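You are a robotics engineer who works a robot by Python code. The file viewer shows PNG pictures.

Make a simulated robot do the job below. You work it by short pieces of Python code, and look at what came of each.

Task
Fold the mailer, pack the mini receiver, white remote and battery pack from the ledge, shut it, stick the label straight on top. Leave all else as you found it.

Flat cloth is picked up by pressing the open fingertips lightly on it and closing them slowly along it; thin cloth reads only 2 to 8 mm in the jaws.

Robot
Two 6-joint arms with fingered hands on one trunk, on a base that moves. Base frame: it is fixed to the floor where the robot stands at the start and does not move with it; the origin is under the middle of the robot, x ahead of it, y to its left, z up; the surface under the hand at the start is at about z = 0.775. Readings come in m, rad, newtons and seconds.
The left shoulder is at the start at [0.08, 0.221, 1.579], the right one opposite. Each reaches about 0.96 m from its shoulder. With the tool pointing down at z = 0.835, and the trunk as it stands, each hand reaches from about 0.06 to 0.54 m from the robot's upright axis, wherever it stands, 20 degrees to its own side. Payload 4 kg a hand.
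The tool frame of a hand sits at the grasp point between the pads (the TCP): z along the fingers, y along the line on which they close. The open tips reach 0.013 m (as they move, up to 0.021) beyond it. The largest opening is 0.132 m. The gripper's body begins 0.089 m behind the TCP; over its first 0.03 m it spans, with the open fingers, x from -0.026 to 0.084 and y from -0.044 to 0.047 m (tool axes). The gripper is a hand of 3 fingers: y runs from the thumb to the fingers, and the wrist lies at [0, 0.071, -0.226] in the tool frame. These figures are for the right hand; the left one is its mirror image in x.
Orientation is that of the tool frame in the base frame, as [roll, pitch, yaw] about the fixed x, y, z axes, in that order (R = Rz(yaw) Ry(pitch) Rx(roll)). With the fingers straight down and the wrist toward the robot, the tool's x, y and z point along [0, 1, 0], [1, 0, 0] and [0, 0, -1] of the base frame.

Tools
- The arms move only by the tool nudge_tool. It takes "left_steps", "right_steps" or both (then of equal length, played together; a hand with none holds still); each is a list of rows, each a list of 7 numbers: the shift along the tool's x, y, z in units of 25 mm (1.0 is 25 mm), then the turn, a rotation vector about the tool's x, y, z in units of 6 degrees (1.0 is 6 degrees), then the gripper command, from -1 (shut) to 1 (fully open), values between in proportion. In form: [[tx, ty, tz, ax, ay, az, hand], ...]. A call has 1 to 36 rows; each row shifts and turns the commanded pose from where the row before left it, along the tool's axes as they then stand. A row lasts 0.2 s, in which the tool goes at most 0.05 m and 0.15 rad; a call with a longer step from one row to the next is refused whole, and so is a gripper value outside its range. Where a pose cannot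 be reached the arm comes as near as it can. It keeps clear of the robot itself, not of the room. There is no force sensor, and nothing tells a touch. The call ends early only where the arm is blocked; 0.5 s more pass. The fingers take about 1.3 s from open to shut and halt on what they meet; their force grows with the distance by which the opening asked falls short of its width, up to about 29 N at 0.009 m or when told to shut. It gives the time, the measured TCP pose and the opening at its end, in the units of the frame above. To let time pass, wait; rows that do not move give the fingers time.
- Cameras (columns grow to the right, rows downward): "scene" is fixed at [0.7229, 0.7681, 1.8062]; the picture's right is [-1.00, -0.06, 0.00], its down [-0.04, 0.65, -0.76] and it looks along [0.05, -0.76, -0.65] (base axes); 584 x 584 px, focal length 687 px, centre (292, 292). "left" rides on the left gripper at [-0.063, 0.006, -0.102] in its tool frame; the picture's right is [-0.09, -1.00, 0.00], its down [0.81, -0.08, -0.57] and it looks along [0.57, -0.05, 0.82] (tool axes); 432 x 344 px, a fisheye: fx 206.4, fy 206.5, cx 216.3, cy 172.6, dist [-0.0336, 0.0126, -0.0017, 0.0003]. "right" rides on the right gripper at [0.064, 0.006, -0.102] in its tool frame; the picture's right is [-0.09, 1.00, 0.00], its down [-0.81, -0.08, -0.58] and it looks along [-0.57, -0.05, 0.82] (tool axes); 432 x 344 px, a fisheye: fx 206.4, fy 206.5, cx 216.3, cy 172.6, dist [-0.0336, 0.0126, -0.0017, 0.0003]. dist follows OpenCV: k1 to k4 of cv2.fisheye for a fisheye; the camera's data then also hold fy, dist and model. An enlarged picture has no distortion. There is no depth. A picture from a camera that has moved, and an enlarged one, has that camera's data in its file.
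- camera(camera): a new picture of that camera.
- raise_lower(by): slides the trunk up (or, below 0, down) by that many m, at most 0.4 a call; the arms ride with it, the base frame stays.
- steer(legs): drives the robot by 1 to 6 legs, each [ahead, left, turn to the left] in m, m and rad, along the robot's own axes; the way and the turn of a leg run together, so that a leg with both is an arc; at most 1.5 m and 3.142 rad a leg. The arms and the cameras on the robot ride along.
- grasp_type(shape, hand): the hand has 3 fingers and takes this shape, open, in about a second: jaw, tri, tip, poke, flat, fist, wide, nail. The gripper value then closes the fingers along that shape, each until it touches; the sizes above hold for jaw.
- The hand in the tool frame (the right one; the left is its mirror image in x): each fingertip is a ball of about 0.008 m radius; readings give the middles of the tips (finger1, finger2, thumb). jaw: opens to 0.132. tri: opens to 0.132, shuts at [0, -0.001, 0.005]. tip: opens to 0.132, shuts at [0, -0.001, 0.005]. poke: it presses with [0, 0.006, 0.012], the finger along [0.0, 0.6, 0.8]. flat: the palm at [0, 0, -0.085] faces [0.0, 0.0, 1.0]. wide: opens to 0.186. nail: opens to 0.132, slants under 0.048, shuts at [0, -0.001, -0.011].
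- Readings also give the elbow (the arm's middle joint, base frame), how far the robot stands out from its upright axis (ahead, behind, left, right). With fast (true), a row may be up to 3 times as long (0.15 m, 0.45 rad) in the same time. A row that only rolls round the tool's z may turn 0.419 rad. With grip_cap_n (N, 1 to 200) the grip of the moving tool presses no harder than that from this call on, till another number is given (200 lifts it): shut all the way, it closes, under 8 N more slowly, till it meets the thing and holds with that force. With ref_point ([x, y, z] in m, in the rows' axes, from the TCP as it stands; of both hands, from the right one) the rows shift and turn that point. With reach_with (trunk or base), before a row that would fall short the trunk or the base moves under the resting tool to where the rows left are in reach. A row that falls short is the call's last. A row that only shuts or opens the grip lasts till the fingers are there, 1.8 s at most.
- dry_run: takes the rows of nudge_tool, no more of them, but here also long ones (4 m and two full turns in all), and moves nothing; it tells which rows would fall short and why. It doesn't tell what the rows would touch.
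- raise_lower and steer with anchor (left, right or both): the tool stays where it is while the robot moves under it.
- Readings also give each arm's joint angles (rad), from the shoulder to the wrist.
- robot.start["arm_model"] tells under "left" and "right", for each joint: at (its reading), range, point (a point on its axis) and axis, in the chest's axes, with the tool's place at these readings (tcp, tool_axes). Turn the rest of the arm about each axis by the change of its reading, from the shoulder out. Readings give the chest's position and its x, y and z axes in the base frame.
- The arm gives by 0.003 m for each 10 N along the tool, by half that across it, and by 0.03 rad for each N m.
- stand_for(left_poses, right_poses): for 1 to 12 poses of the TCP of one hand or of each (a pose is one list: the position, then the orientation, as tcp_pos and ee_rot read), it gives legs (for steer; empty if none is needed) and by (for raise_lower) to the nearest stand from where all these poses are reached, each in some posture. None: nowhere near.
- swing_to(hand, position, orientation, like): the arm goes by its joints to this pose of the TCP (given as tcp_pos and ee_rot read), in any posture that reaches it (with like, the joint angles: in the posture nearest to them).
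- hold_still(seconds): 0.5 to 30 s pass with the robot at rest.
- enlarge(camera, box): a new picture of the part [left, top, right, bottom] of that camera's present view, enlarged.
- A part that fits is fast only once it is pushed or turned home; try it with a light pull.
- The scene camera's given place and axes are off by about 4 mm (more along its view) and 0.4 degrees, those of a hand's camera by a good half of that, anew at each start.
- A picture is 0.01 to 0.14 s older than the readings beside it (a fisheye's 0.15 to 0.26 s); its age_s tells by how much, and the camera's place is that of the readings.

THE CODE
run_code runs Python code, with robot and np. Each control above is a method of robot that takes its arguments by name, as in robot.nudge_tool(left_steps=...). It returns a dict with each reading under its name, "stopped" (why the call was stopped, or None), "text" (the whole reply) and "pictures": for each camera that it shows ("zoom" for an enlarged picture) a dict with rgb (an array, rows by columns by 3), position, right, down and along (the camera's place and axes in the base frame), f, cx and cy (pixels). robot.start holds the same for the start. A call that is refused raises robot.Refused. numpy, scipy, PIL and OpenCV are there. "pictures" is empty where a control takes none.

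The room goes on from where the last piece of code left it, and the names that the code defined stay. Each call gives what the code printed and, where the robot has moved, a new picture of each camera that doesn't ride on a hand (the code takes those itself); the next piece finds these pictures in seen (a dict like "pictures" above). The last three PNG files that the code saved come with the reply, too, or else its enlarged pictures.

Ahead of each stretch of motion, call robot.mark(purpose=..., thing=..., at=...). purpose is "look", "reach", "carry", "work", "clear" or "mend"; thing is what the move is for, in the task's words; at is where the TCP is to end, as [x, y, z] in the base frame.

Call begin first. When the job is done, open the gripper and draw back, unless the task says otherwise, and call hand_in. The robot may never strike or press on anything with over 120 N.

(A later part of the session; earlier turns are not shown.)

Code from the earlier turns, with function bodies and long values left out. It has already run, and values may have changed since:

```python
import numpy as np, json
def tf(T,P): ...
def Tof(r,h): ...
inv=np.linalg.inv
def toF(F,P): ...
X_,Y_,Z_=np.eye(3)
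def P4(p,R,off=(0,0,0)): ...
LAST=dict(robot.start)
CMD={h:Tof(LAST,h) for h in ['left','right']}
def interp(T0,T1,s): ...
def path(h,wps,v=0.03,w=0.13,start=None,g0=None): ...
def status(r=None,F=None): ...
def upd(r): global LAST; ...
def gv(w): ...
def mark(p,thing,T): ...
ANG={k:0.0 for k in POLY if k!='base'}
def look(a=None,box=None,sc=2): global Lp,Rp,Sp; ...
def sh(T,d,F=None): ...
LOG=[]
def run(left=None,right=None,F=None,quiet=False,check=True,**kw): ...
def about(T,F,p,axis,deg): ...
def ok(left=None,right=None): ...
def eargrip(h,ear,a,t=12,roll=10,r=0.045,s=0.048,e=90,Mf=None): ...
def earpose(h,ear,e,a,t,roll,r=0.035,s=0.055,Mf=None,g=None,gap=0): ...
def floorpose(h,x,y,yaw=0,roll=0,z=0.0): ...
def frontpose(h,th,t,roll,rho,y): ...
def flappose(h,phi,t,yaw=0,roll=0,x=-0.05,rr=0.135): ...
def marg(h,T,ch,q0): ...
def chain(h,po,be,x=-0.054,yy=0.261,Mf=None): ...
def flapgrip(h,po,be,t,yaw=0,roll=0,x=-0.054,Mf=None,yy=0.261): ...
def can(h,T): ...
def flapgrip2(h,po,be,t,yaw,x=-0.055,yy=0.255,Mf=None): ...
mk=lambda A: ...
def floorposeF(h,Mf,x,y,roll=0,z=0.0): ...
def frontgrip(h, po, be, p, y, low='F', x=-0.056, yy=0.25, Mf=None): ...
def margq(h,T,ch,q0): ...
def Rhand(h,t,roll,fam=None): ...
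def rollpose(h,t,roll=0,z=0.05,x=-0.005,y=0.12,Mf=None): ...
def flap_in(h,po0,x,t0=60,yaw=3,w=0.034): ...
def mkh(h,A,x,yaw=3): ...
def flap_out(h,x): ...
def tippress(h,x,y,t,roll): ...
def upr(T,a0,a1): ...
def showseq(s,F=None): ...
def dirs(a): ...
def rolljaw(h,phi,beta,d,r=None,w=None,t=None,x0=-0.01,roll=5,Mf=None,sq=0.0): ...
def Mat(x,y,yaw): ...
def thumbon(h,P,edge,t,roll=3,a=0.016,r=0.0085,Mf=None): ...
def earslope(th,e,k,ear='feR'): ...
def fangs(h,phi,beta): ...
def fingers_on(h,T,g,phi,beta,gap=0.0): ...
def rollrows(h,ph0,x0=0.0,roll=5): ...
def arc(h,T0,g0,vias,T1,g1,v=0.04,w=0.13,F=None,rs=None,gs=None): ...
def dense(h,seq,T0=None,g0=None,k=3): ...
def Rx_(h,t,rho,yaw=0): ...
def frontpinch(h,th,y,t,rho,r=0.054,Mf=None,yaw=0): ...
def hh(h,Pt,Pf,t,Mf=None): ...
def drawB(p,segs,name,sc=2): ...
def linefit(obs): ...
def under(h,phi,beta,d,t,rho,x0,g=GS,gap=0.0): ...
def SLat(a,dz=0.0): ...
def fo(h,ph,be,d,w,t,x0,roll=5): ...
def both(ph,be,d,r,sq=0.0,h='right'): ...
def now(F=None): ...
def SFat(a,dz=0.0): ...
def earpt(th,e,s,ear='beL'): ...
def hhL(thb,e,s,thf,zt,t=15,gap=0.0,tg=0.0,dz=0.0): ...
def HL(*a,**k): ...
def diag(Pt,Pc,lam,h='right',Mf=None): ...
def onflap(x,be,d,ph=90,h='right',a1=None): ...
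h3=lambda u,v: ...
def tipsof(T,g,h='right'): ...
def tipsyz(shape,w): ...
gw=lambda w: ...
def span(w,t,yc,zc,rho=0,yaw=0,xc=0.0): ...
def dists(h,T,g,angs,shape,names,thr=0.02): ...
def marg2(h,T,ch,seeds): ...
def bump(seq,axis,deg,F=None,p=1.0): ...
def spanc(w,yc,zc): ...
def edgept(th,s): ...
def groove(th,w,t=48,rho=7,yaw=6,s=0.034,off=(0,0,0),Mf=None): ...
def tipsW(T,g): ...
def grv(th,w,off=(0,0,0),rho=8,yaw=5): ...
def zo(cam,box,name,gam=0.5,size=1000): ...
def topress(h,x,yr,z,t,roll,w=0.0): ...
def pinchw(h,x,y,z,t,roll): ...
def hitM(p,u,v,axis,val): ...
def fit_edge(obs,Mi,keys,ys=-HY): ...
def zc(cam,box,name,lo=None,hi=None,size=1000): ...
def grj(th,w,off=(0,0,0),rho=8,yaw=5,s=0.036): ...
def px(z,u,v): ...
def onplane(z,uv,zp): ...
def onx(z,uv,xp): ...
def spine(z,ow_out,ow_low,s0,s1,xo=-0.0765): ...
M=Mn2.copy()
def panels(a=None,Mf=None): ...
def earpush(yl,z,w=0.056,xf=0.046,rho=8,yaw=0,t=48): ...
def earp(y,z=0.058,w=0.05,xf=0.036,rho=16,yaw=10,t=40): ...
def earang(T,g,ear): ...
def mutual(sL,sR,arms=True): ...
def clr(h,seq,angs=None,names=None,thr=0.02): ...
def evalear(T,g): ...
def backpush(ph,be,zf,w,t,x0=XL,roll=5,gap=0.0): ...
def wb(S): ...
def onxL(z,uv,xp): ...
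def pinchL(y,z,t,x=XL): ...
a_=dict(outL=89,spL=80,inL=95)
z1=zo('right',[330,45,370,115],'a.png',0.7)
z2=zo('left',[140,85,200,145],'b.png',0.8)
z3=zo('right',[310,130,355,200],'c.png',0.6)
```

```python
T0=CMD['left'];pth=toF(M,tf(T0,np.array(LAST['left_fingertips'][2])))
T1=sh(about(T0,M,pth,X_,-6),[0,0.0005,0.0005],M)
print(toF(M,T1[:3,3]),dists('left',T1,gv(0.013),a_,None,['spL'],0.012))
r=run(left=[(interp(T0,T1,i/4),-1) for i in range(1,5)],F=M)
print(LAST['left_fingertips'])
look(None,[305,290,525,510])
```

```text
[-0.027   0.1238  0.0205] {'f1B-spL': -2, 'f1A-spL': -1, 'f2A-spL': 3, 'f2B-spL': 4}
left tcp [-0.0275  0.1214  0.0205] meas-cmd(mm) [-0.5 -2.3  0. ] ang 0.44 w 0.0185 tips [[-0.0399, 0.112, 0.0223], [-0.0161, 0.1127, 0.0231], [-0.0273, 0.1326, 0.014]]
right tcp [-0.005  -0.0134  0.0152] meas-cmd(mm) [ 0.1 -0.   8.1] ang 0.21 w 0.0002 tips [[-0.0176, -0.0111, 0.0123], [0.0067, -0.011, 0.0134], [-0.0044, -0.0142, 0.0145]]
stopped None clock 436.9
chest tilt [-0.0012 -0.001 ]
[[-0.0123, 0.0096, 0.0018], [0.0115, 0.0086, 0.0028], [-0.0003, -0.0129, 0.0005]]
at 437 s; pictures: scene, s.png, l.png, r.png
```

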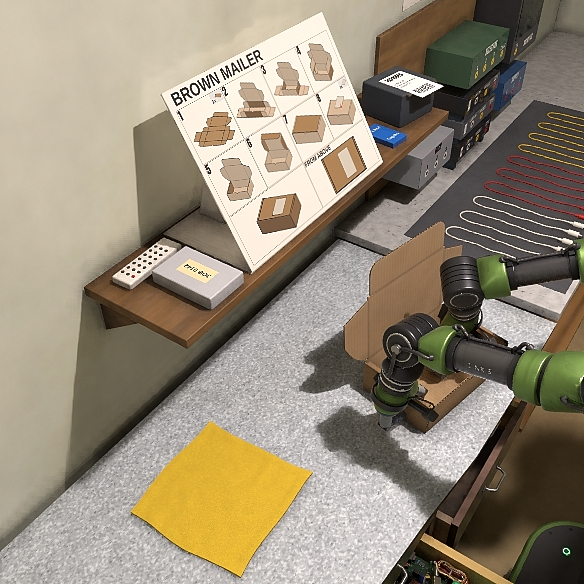

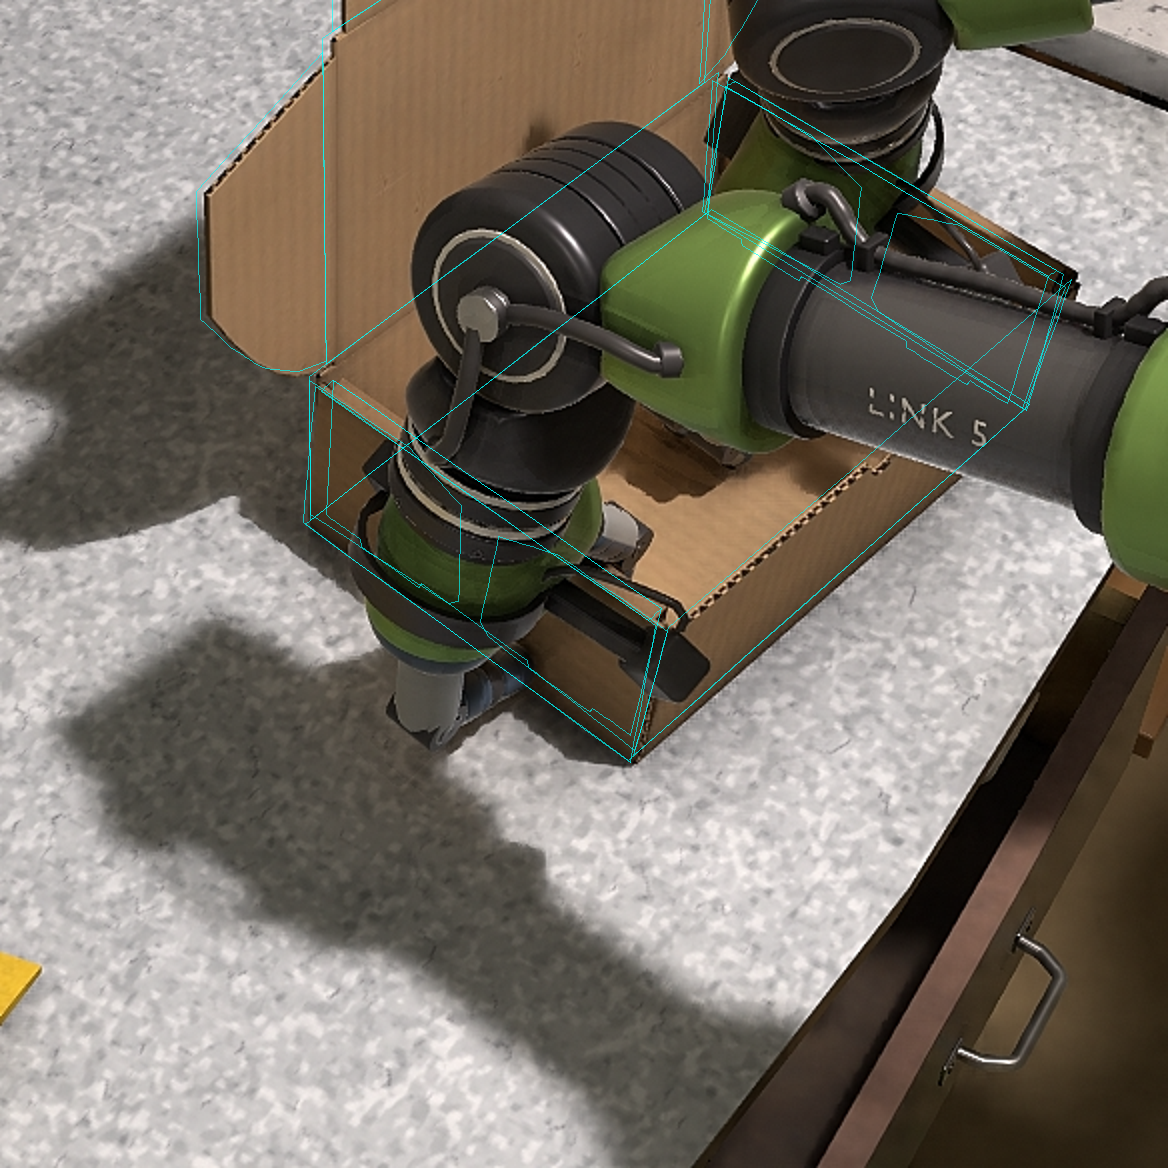

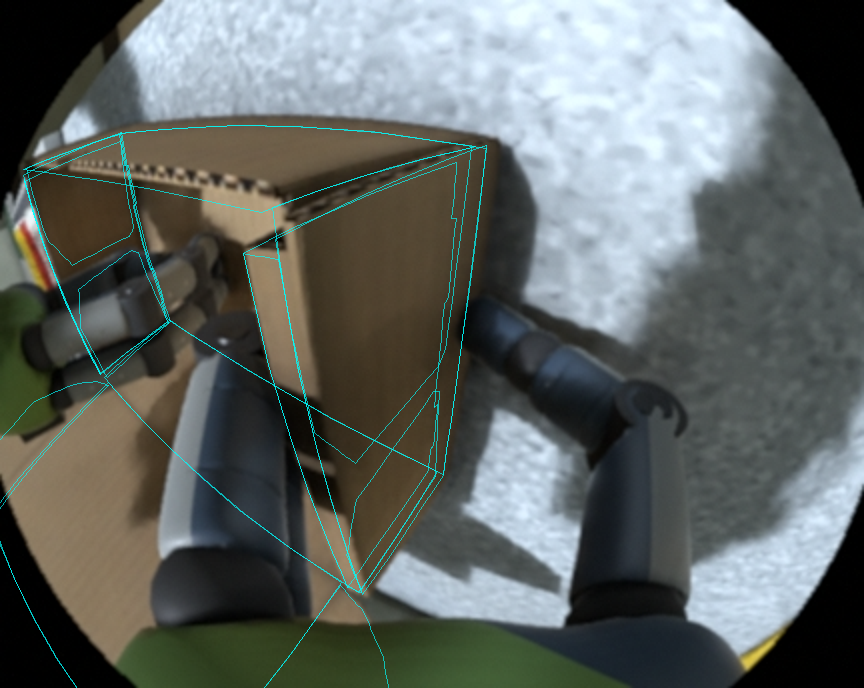

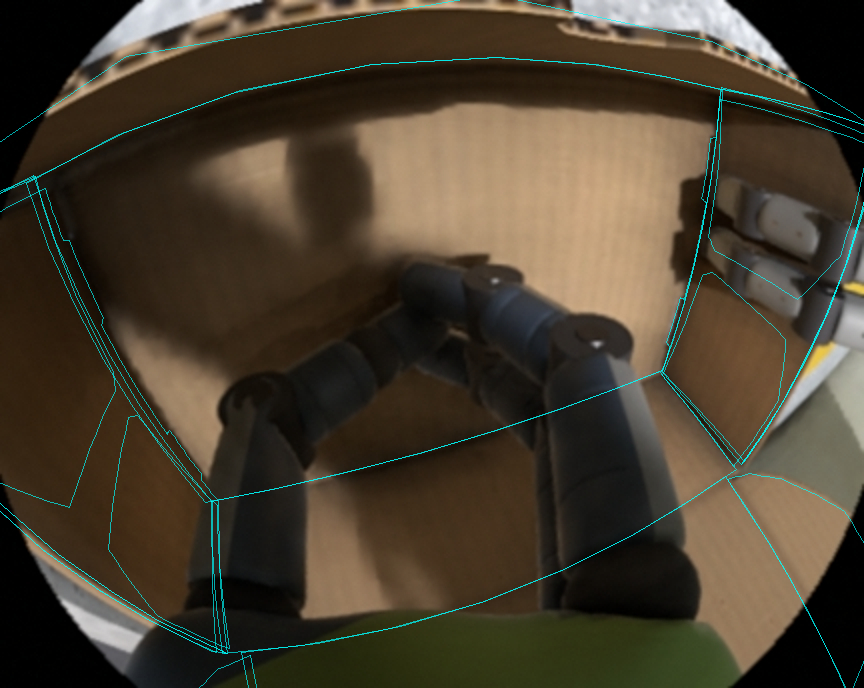

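```python
z1=zo('right',[335,45,375,115],'a.png',0.6)
z2=zo('left',[110,85,170,145],'b.png',0.8)
z3=zo('right',[315,130,360,200],'c.png',0.55)
```

```text
at 437 s; pictures: a.png, b.png, c.png
```

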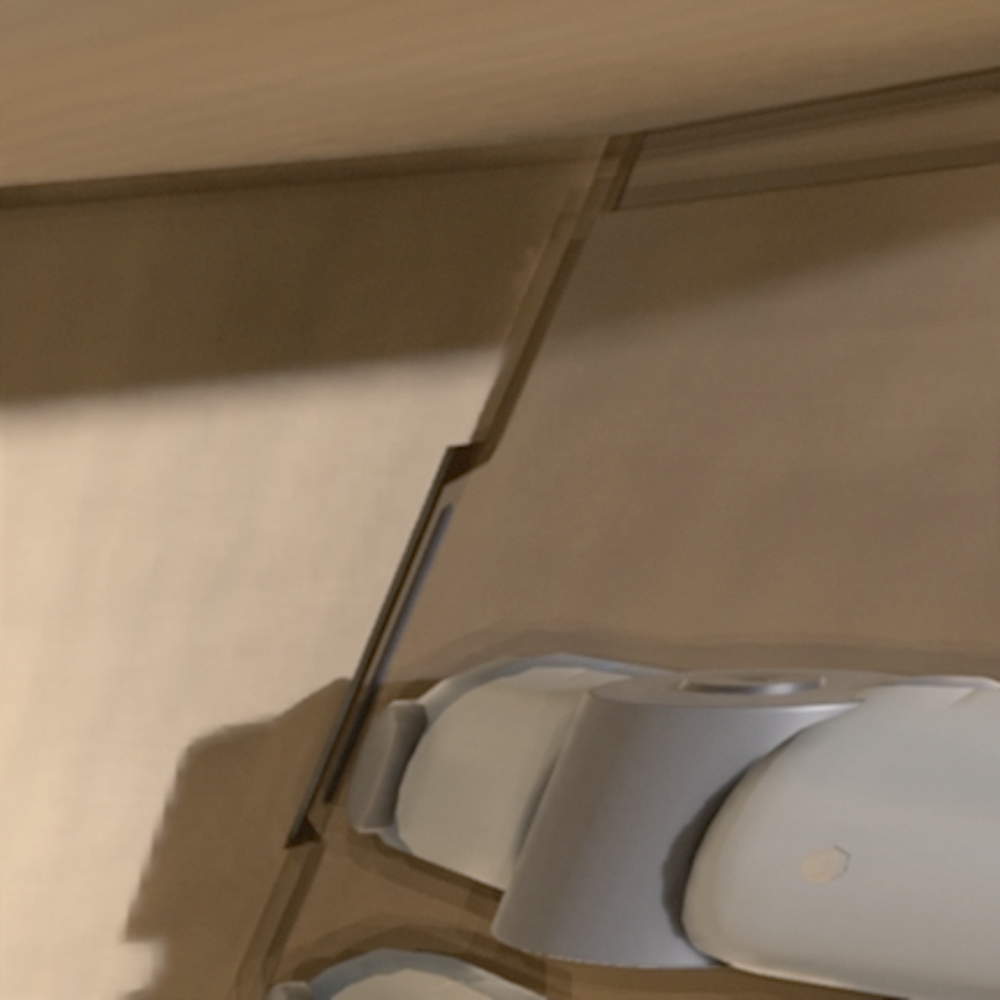

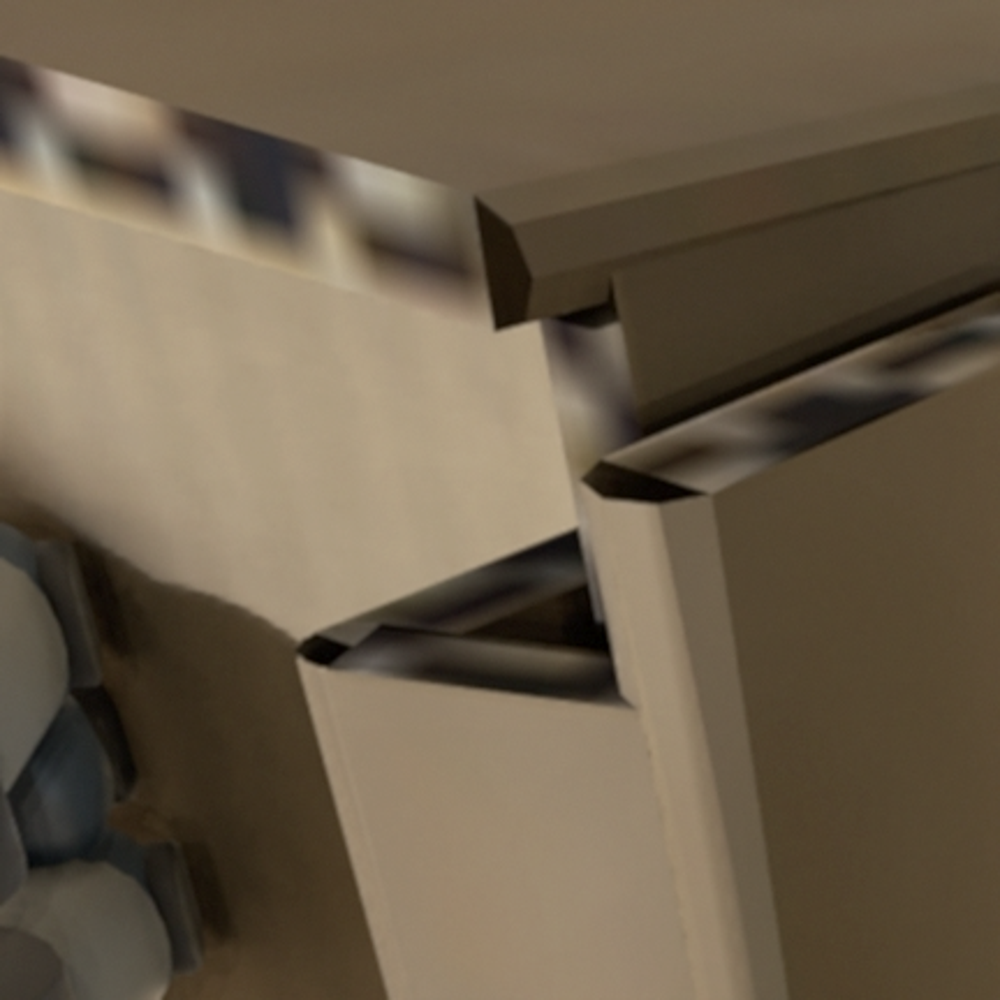

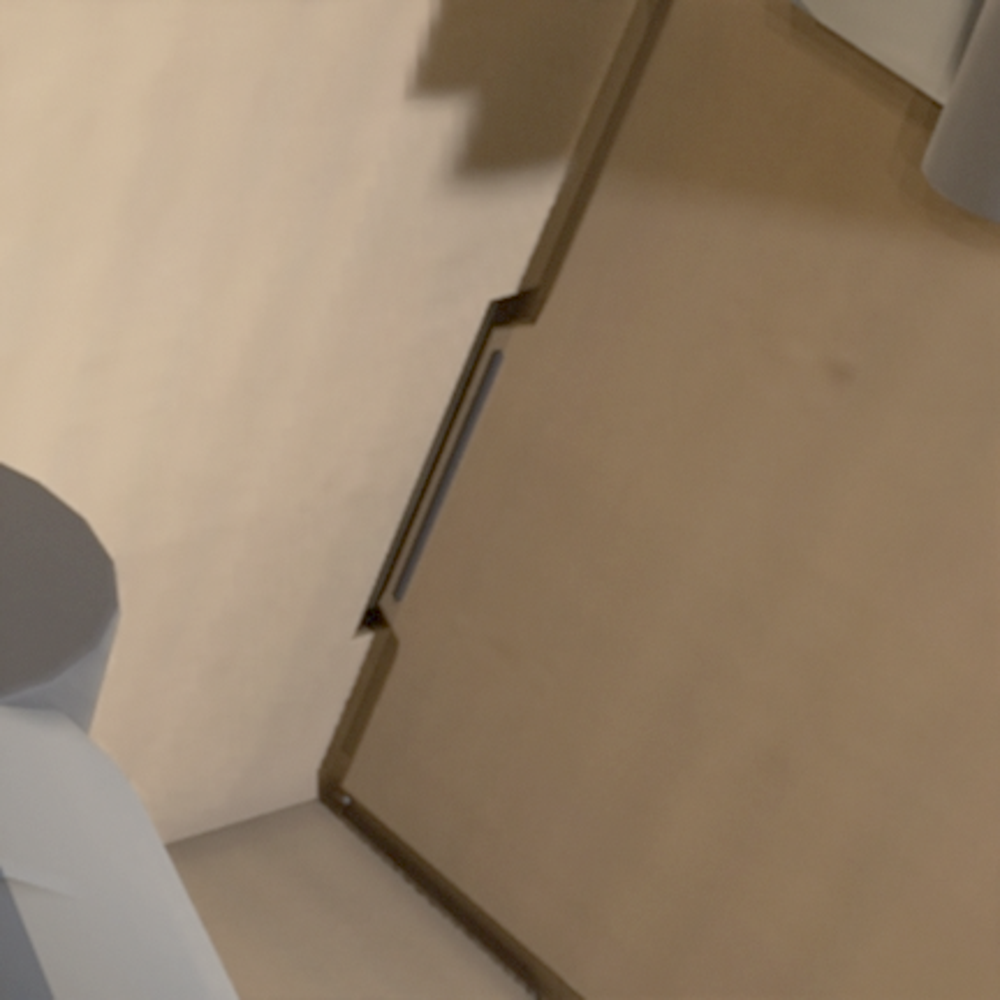

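```python
T0=CMD['left'];pth=toF(M,tf(T0,np.array(LAST['left_fingertips'][2])))
T1=sh(about(T0,M,pth,X_,11),[0,0.0005,-0.004],M)
sq=[(interp(T0,T1,i/5),-1) for i in range(1,6)]
print(toF(M,T1[:3,3]),mutual(sq,[(CMD['right'],-1)]*5));ok(left=sq)
r=run(left=sq,F=M)
print(LAST['left_fingertips'])
z1=zo('right',[335,45,375,115],'a.png',0.6)
z2=zo('left',[150,85,210,145],'b.png',0.8)
z3=zo('right',[315,130,360,200],'c.png',0.55)
```

```text
[-0.027   0.1232  0.0142] [50, 41, 32, 23, 14]
['every row is in reach']
left tcp [-0.0272  0.1219  0.0181] meas-cmd(mm) [-0.2 -1.4  3.9] ang 0.34 w 0.0179 tips [[-0.0388, 0.1123, 0.0175], [-0.0158, 0.1128, 0.0189], [-0.0269, 0.1332, 0.0148]]
right tcp [-0.005  -0.0134  0.0152] meas-cmd(mm) [ 0.1 -0.   8.1] ang 0.05 w 0.0002 tips [[-0.0176, -0.011, 0.0122], [0.0067, -0.011, 0.0134], [-0.0044, -0.0142, 0.0145]]
stopped None clock 438.5
chest tilt [-0.0001 -0.0007]
[[-0.0116, 0.0093, 0.0025], [0.0115, 0.0086, 0.0028], [0.0, -0.0118, -0.0002]]
at 438 s; pictures: scene, a.png, b.png, c.png
```

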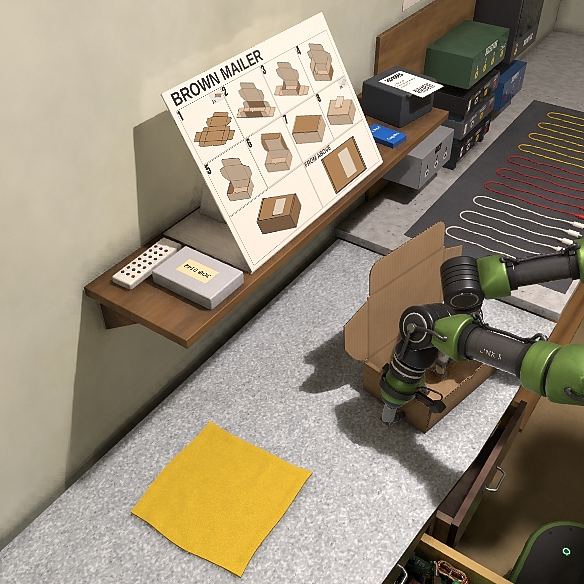

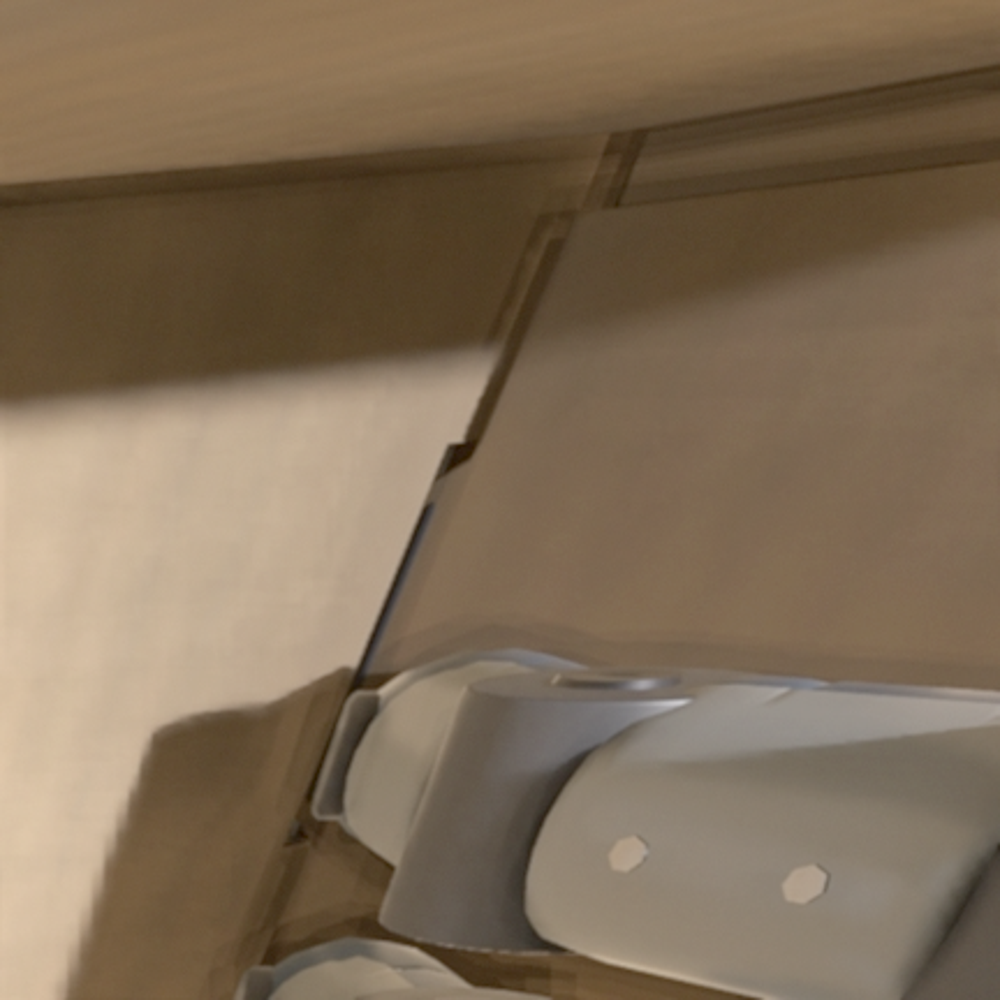

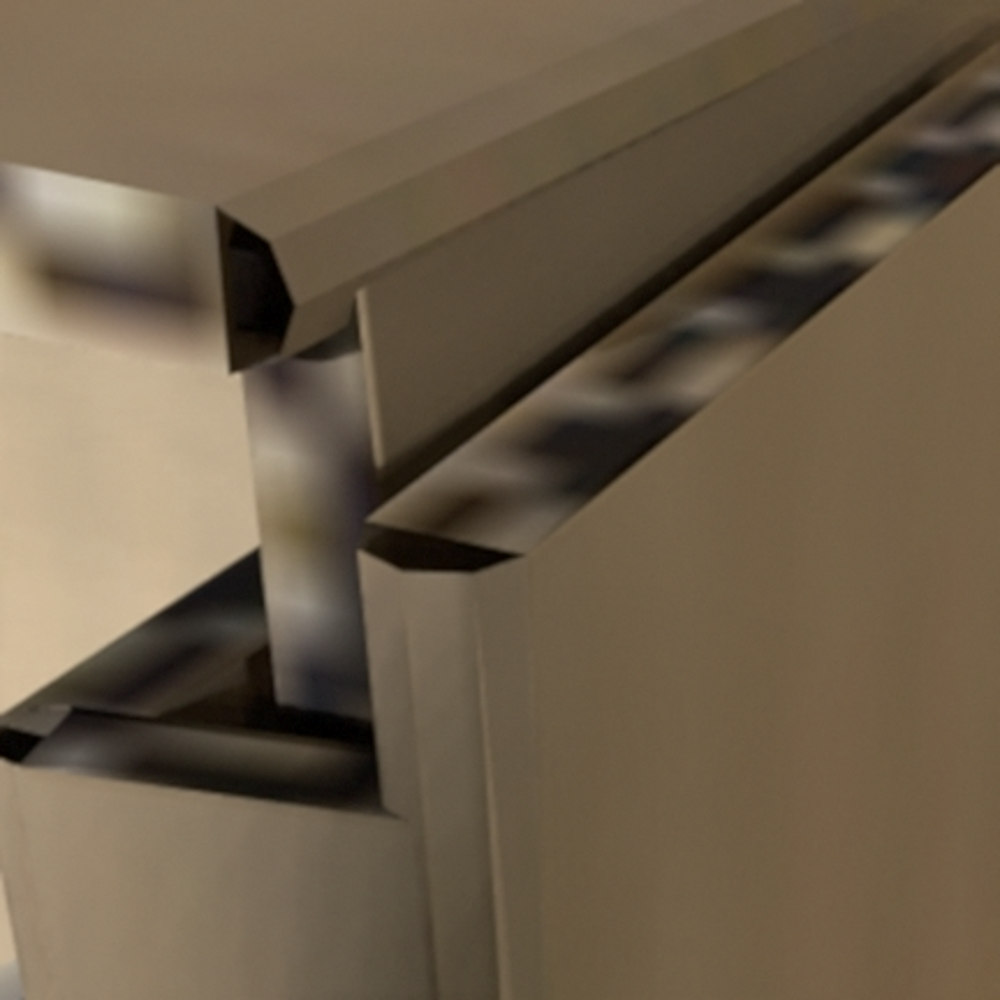

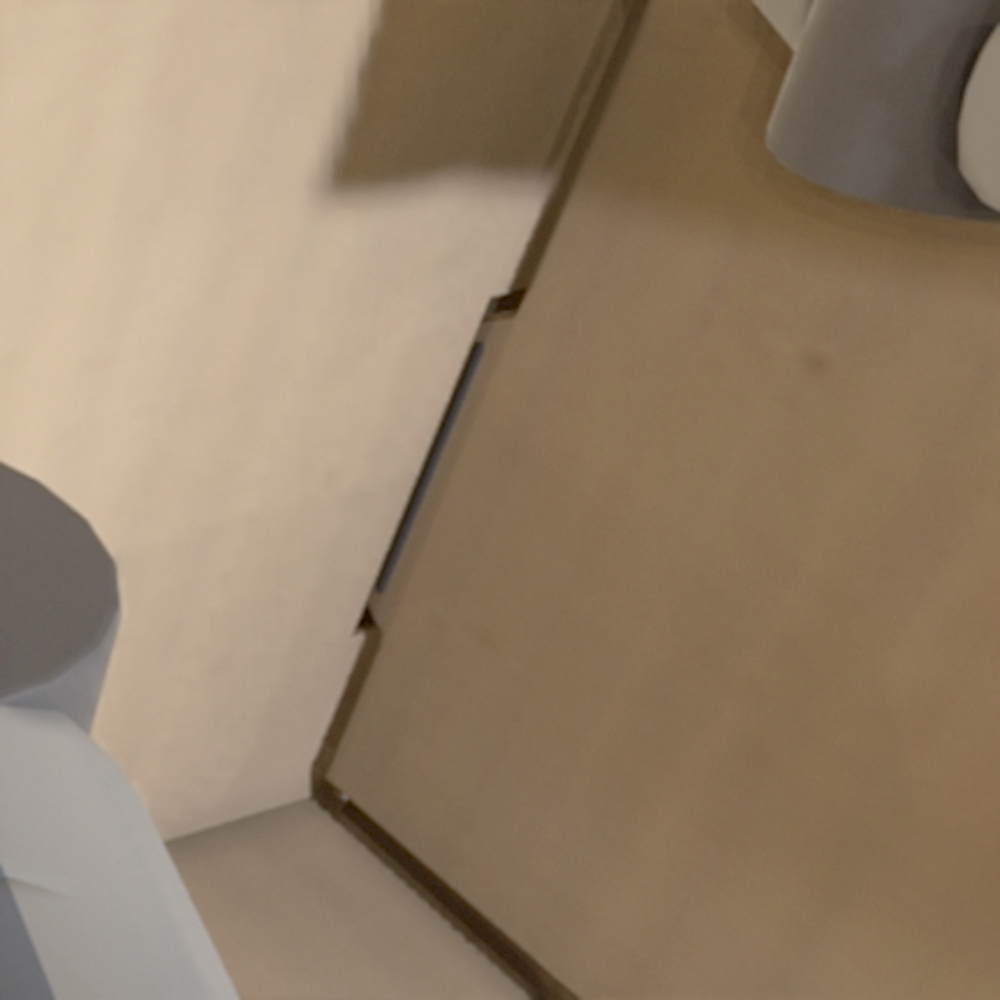

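```python
print(len(LOG))
for i,(c,r_) in list(enumerate(LOG))[-45:]:
    T=Tof(r_,'left');p=toF(M,T[:3,3])
    if p[1]<-0.05:
        tp=toF(M,tf(T,np.array(r_['left_fingertips'])))
        print(i,r_['clock'],p.round(4),(M[:3,:3].T@(T[:3,3]-c['left'][:3,3])*1000).round(1),(inv(M)@T)[:3,2].round(2),tp[:2].round(4).tolist())
look(None,[305,290,525,510])
```

```text
143
98 346.4 [ 0.022  -0.1064  0.0912] [ 2.5 -4.4  4.9] [ 0.22 -0.71 -0.67] [[0.0114, -0.1138, 0.0878], [0.0335, -0.1107, 0.0936]]
99 347.4 [ 0.0218 -0.1062  0.0911] [ 2.4 -4.1  4.8] [ 0.21 -0.71 -0.67] [[0.0098, -0.114, 0.0883], [0.0333, -0.1104, 0.0935]]
100 348.7 [ 0.0228 -0.1107  0.0891] [ 3.2 -5.1 10.8] [ 0.21 -0.72 -0.66] [[0.0112, -0.1176, 0.0875], [0.035, -0.1139, 0.0911]]
101 349.8 [ 0.0221 -0.1082  0.0907] [ 2.7 -6.6  4.9] [ 0.22 -0.71 -0.67] [[0.0107, -0.1146, 0.0873], [0.0343, -0.1113, 0.0927]]
102 350.9 [ 0.0221 -0.1079  0.0907] [ 2.6 -6.3  4.9] [ 0.22 -0.71 -0.67] [[0.0106, -0.1142, 0.0873], [0.0342, -0.111, 0.0928]]
103 352.0 [ 0.0245 -0.1053  0.088 ] [ 5.1 -4.7 13.7] [ 0.21 -0.72 -0.66] [[0.0128, -0.1148, 0.0876], [0.0366, -0.1085, 0.0901]]
108 367.8 [ 0.0206 -0.1034  0.1018] [ 1.2 -3.2  1.5] [ 0.21 -0.71 -0.67] [[0.0089, -0.1087, 0.0992], [0.0322, -0.1073, 0.1043]]
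109 369.4 [ 0.0222 -0.1067  0.086 ] [ 2.8 -3.6 12.7] [ 0.21 -0.72 -0.66] [[0.0099, -0.1173, 0.0859], [0.0339, -0.1107, 0.0886]]
110 371.6 [ 0.0222 -0.1038  0.0872] [ 2.8 -2.7  5.9] [ 0.21 -0.71 -0.67] [[0.0106, -0.1141, 0.0869], [0.0339, -0.1077, 0.0897]]
120 390.9 [ 0.0222 -0.1072  0.1007] [ 1.7 -3.7  2.4] [ 0.22 -0.71 -0.67] [[0.0099, -0.1192, 0.102], [0.0336, -0.1167, 0.1067]]
121 393.9 [ 0.0247 -0.1038  0.0763] [ 4.4 -4.1  8.8] [ 0.21 -0.72 -0.66] [[0.0113, -0.1261, 0.083], [0.0369, -0.1103, 0.0798]]
122 395.2 [ 0.0228 -0.0988  0.0779] [ 2.6 -2.1 10.4] [ 0.22 -0.72 -0.66] [[0.0108, -0.1195, 0.084], [0.0349, -0.1052, 0.0815]]
123 397.3 [ 0.0203 -0.105   0.1015] [-0.1 -4.3  1.5] [ 0.21 -0.71 -0.67] [[0.0091, -0.111, 0.0991], [0.0319, -0.1092, 0.1041]]
124 398.4 [ 0.0205 -0.1045  0.1012] [ 0.2 -3.8  1.2] [ 0.21 -0.71 -0.67] [[0.0094, -0.1105, 0.0988], [0.0322, -0.1087, 0.1038]]
at 438 s; pictures: s.png, l.png, r.png
```

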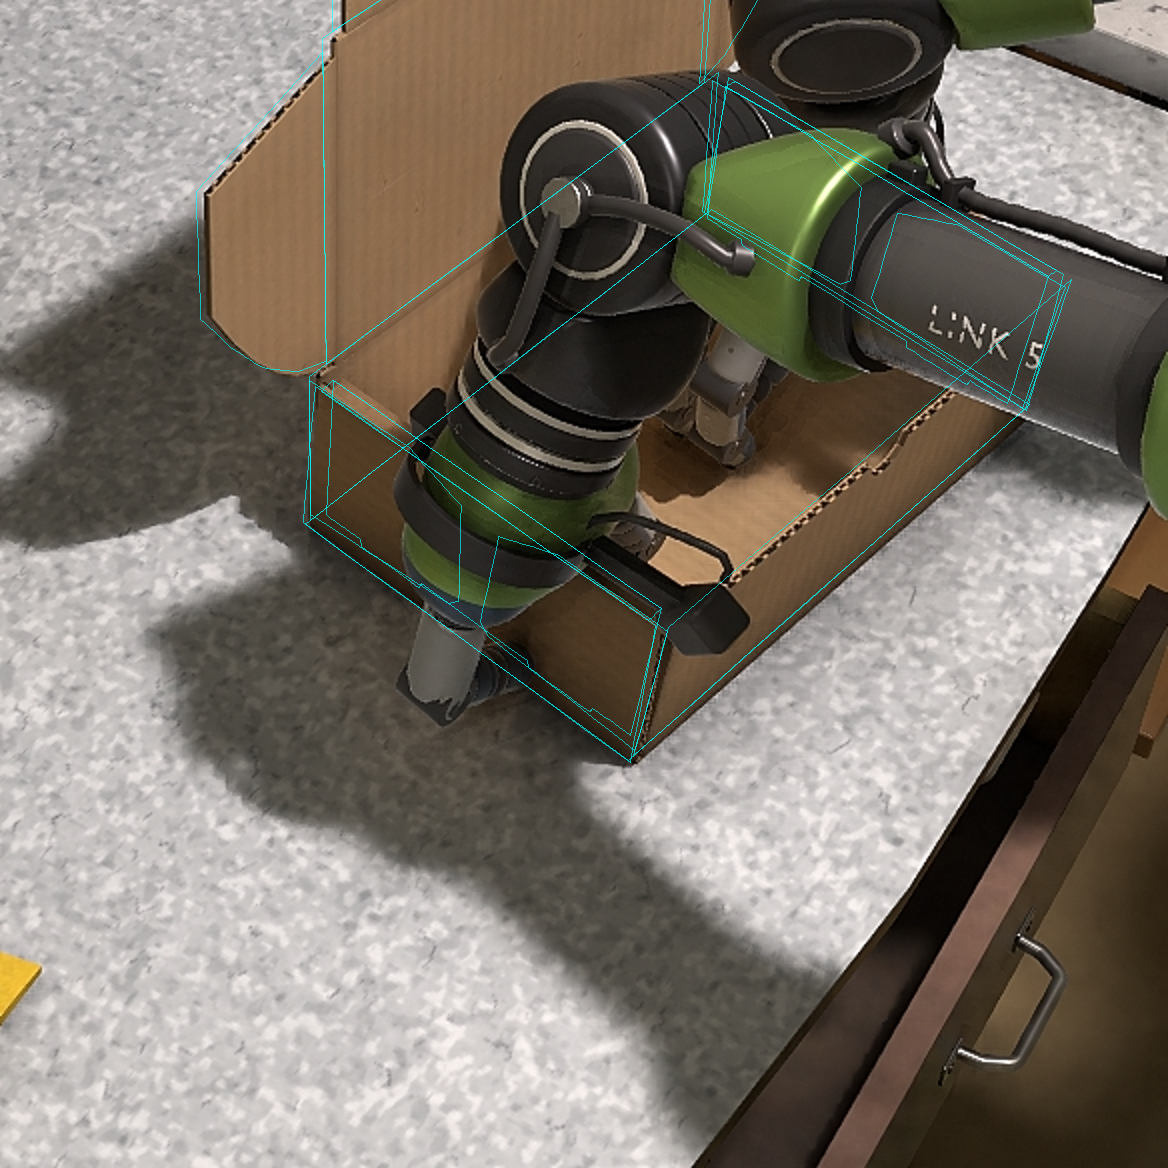

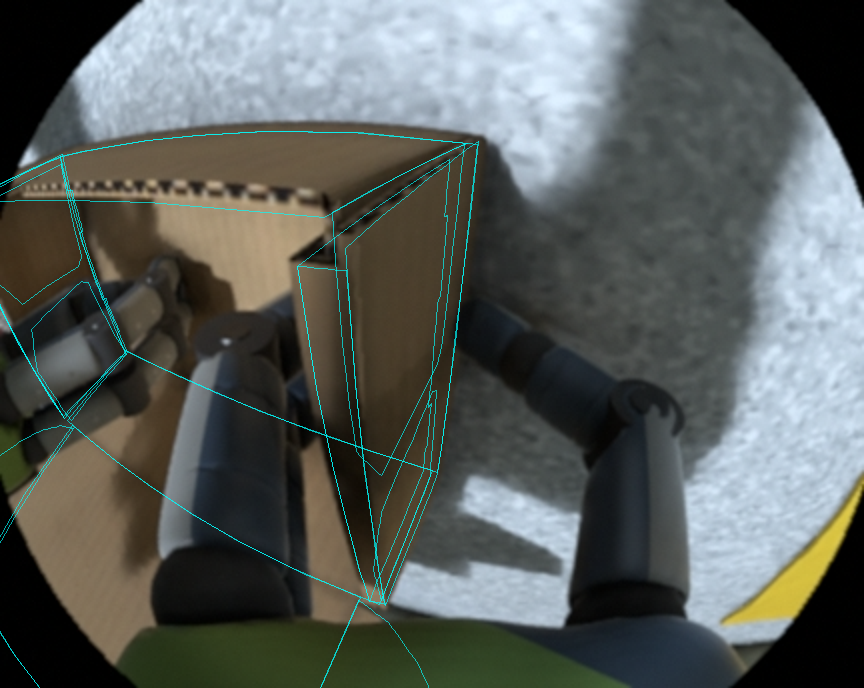

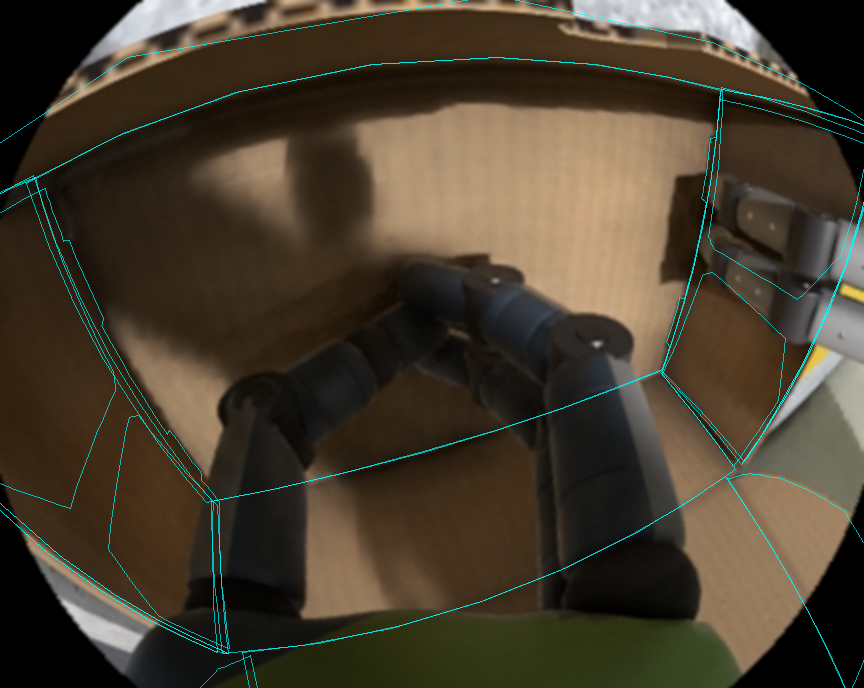

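```python
def ridgeT(h,y,z,t=12,x=-0.012,roll=0): return M@P4([x,y,z],Rhand(h,t,roll),[0,0.001,0.002])
TL0=CMD['left'];TR0=CMD['right']
TLh=sh(ridgeT('left',0.1185,0.094),[-0.001,0.002,-0.002],M);TRh=sh(ridgeT('right',-0.115,0.094),[0,0,-0.001],M)
La=sh(TL0,[0,0,0.002],M)
Lb=sh(interp(TL0,TLh,0.6),[0,0,0],M);Lb[:3,3]=tf(M,[-0.02,0.1225,0.072])
Lc=sh(TLh,[0,0.001,0.008],M)
sL=[(La,gv(0.03)),(La,gv(0.04)),(La,gv(0.04))]+path('left',[(Lb,gv(0.04),0.02),(Lc,gv(0.02),0.016)],start=La,g0=gv(0.04))+[(sh(TLh,[0,0,0.004],M),-1),(TLh,-1),(TLh,-1),(TLh,-1)]
Ra=sh(TR0,[0,0,0.012],M);Rb=sh(interp(TR0,TRh,0.4),[0,0,0],M);Rb[:3,3]=tf(M,[-0.008,-0.045,0.085]);Rc=sh(TRh,[0,0.02,0.012],M)
sR=[(TR0,-1)]*2+path('right',[(Ra,-1,0.012),(Rb,-1,0.03),(Rc,-1,0.03),(TRh,-1,0.012)])
print(len(sL),len(sR),mutual(sL,sR))
ANG.update(outL=90,spL=80,inL=100)
print(clr('right',sR));print(clr('left',sL))
ok(left=sL,right=sR)
```

```text
12 10 [14, 14, 14, 16, 18, 21, 35, 50, 59, 69, 69, 69]
[('ttip-base', -7), ('ttip-base', -7), ('nail-base', 0), ('', 99), ('t1-spR', 20), ('', 99), ('', 99), ('nail-spR', 17), ('nail-spR', 8), ('nail-outR', 5)]
[('f1B-spL', 5), ('f1B-spL', 6), ('f1B-spL', 6), ('ftipB-inL', 15), ('ftipA-inL', 16), ('ftipA-spL', 16), ('ttip-outL', 13), ('ttip-outL', 18), ('nail-outL', 8), ('nail-outL', 6), ('nail-outL', 6), ('nail-outL', 6)]
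['every row is in reach']
at 438 s; pictures: scene
```

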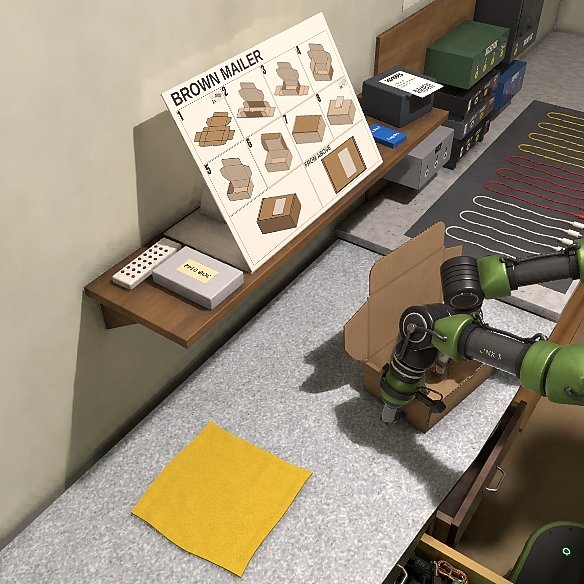

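```python
mark('reach','tops of the mailer side walls',TLh)
r=run(left=sL,right=sR,F=M,grip_cap_n=25)
look(None,[305,290,525,510])
```

```text
left tcp [-0.0131  0.1171  0.0971] meas-cmd(mm) [-0.1 -4.8  3.4] ang 0.46 w 0.0 tips [[-0.0256, 0.1157, 0.0949], [-0.0014, 0.1161, 0.0941], [-0.0127, 0.1175, 0.0963]]
right tcp [-0.0143 -0.1172  0.0964] meas-cmd(mm) [-2.3 -0.8  1.7] ang 0.26 w 0.0002 tips [[-0.0266, -0.1151, 0.0944], [-0.0027, -0.115, 0.0938], [-0.0142, -0.1173, 0.0951]]
stopped None clock 442.9
chest tilt [-0.0022  0.    ]
at 443 s; pictures: scene, s.png, l.png, r.png
```

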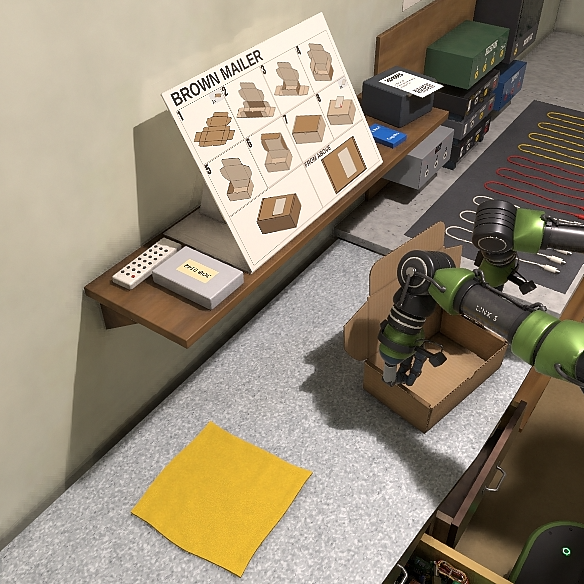

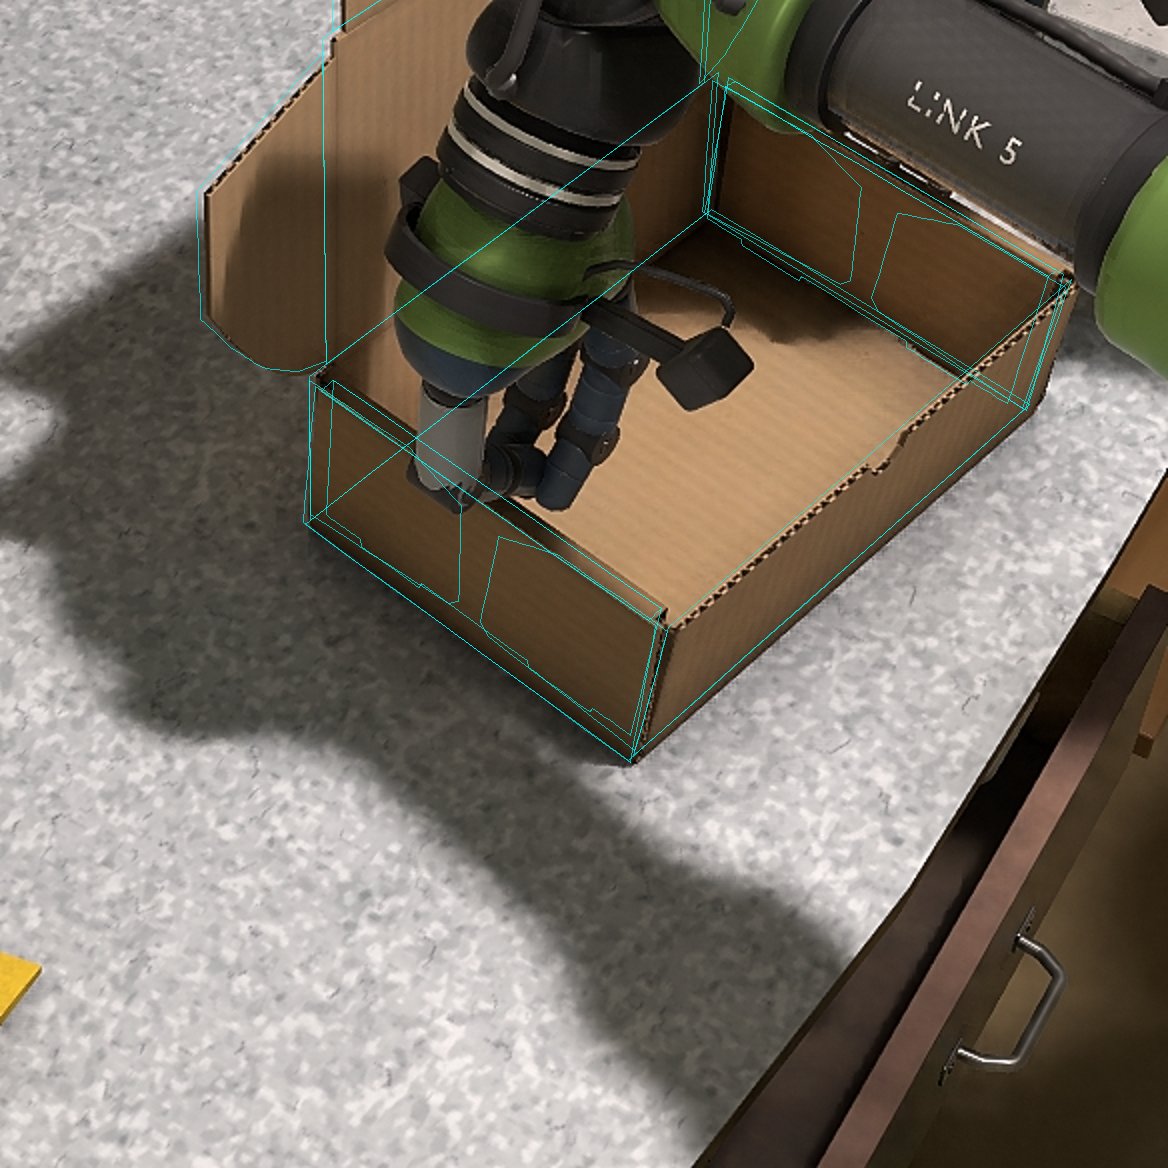

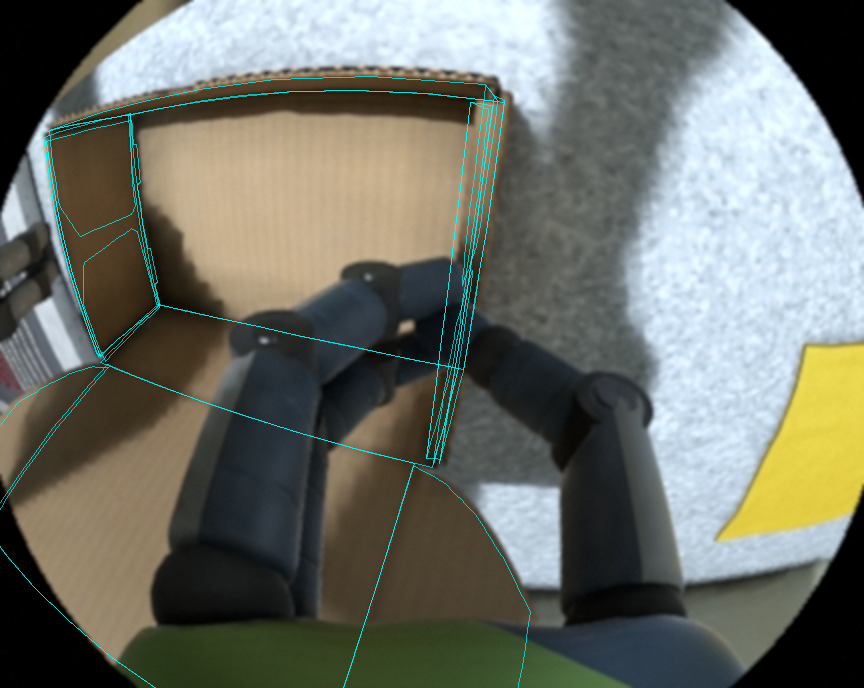

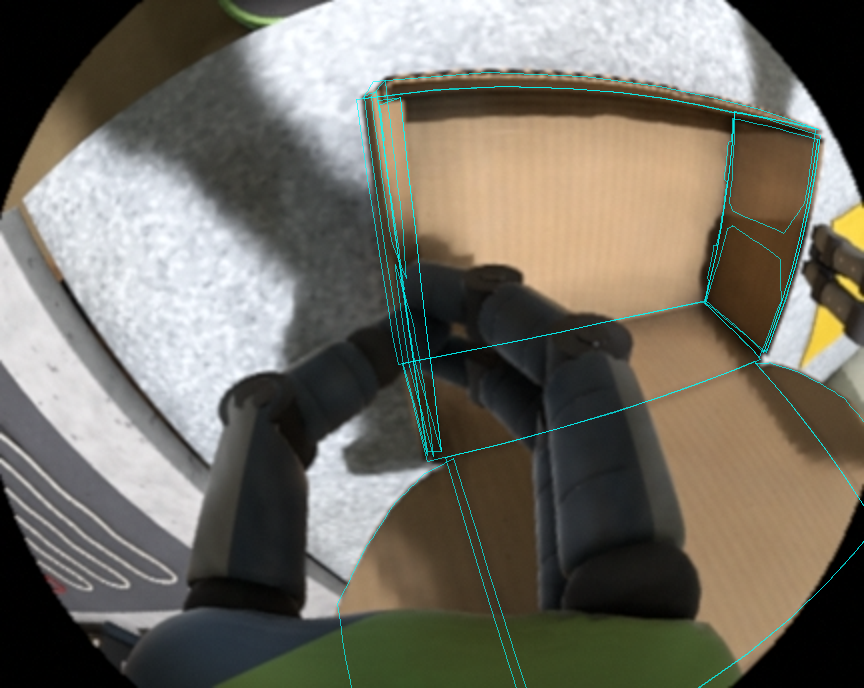

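```python
z1=zo('right',[340,55,385,160],'a.png',0.5)
z2=zo('left',[50,55,95,160],'b.png',0.5)
z3=zo('scene',[436,326,500,370],'c.png',0.45)
```

```text
at 443 s; pictures: a.png, b.png, c.png
```

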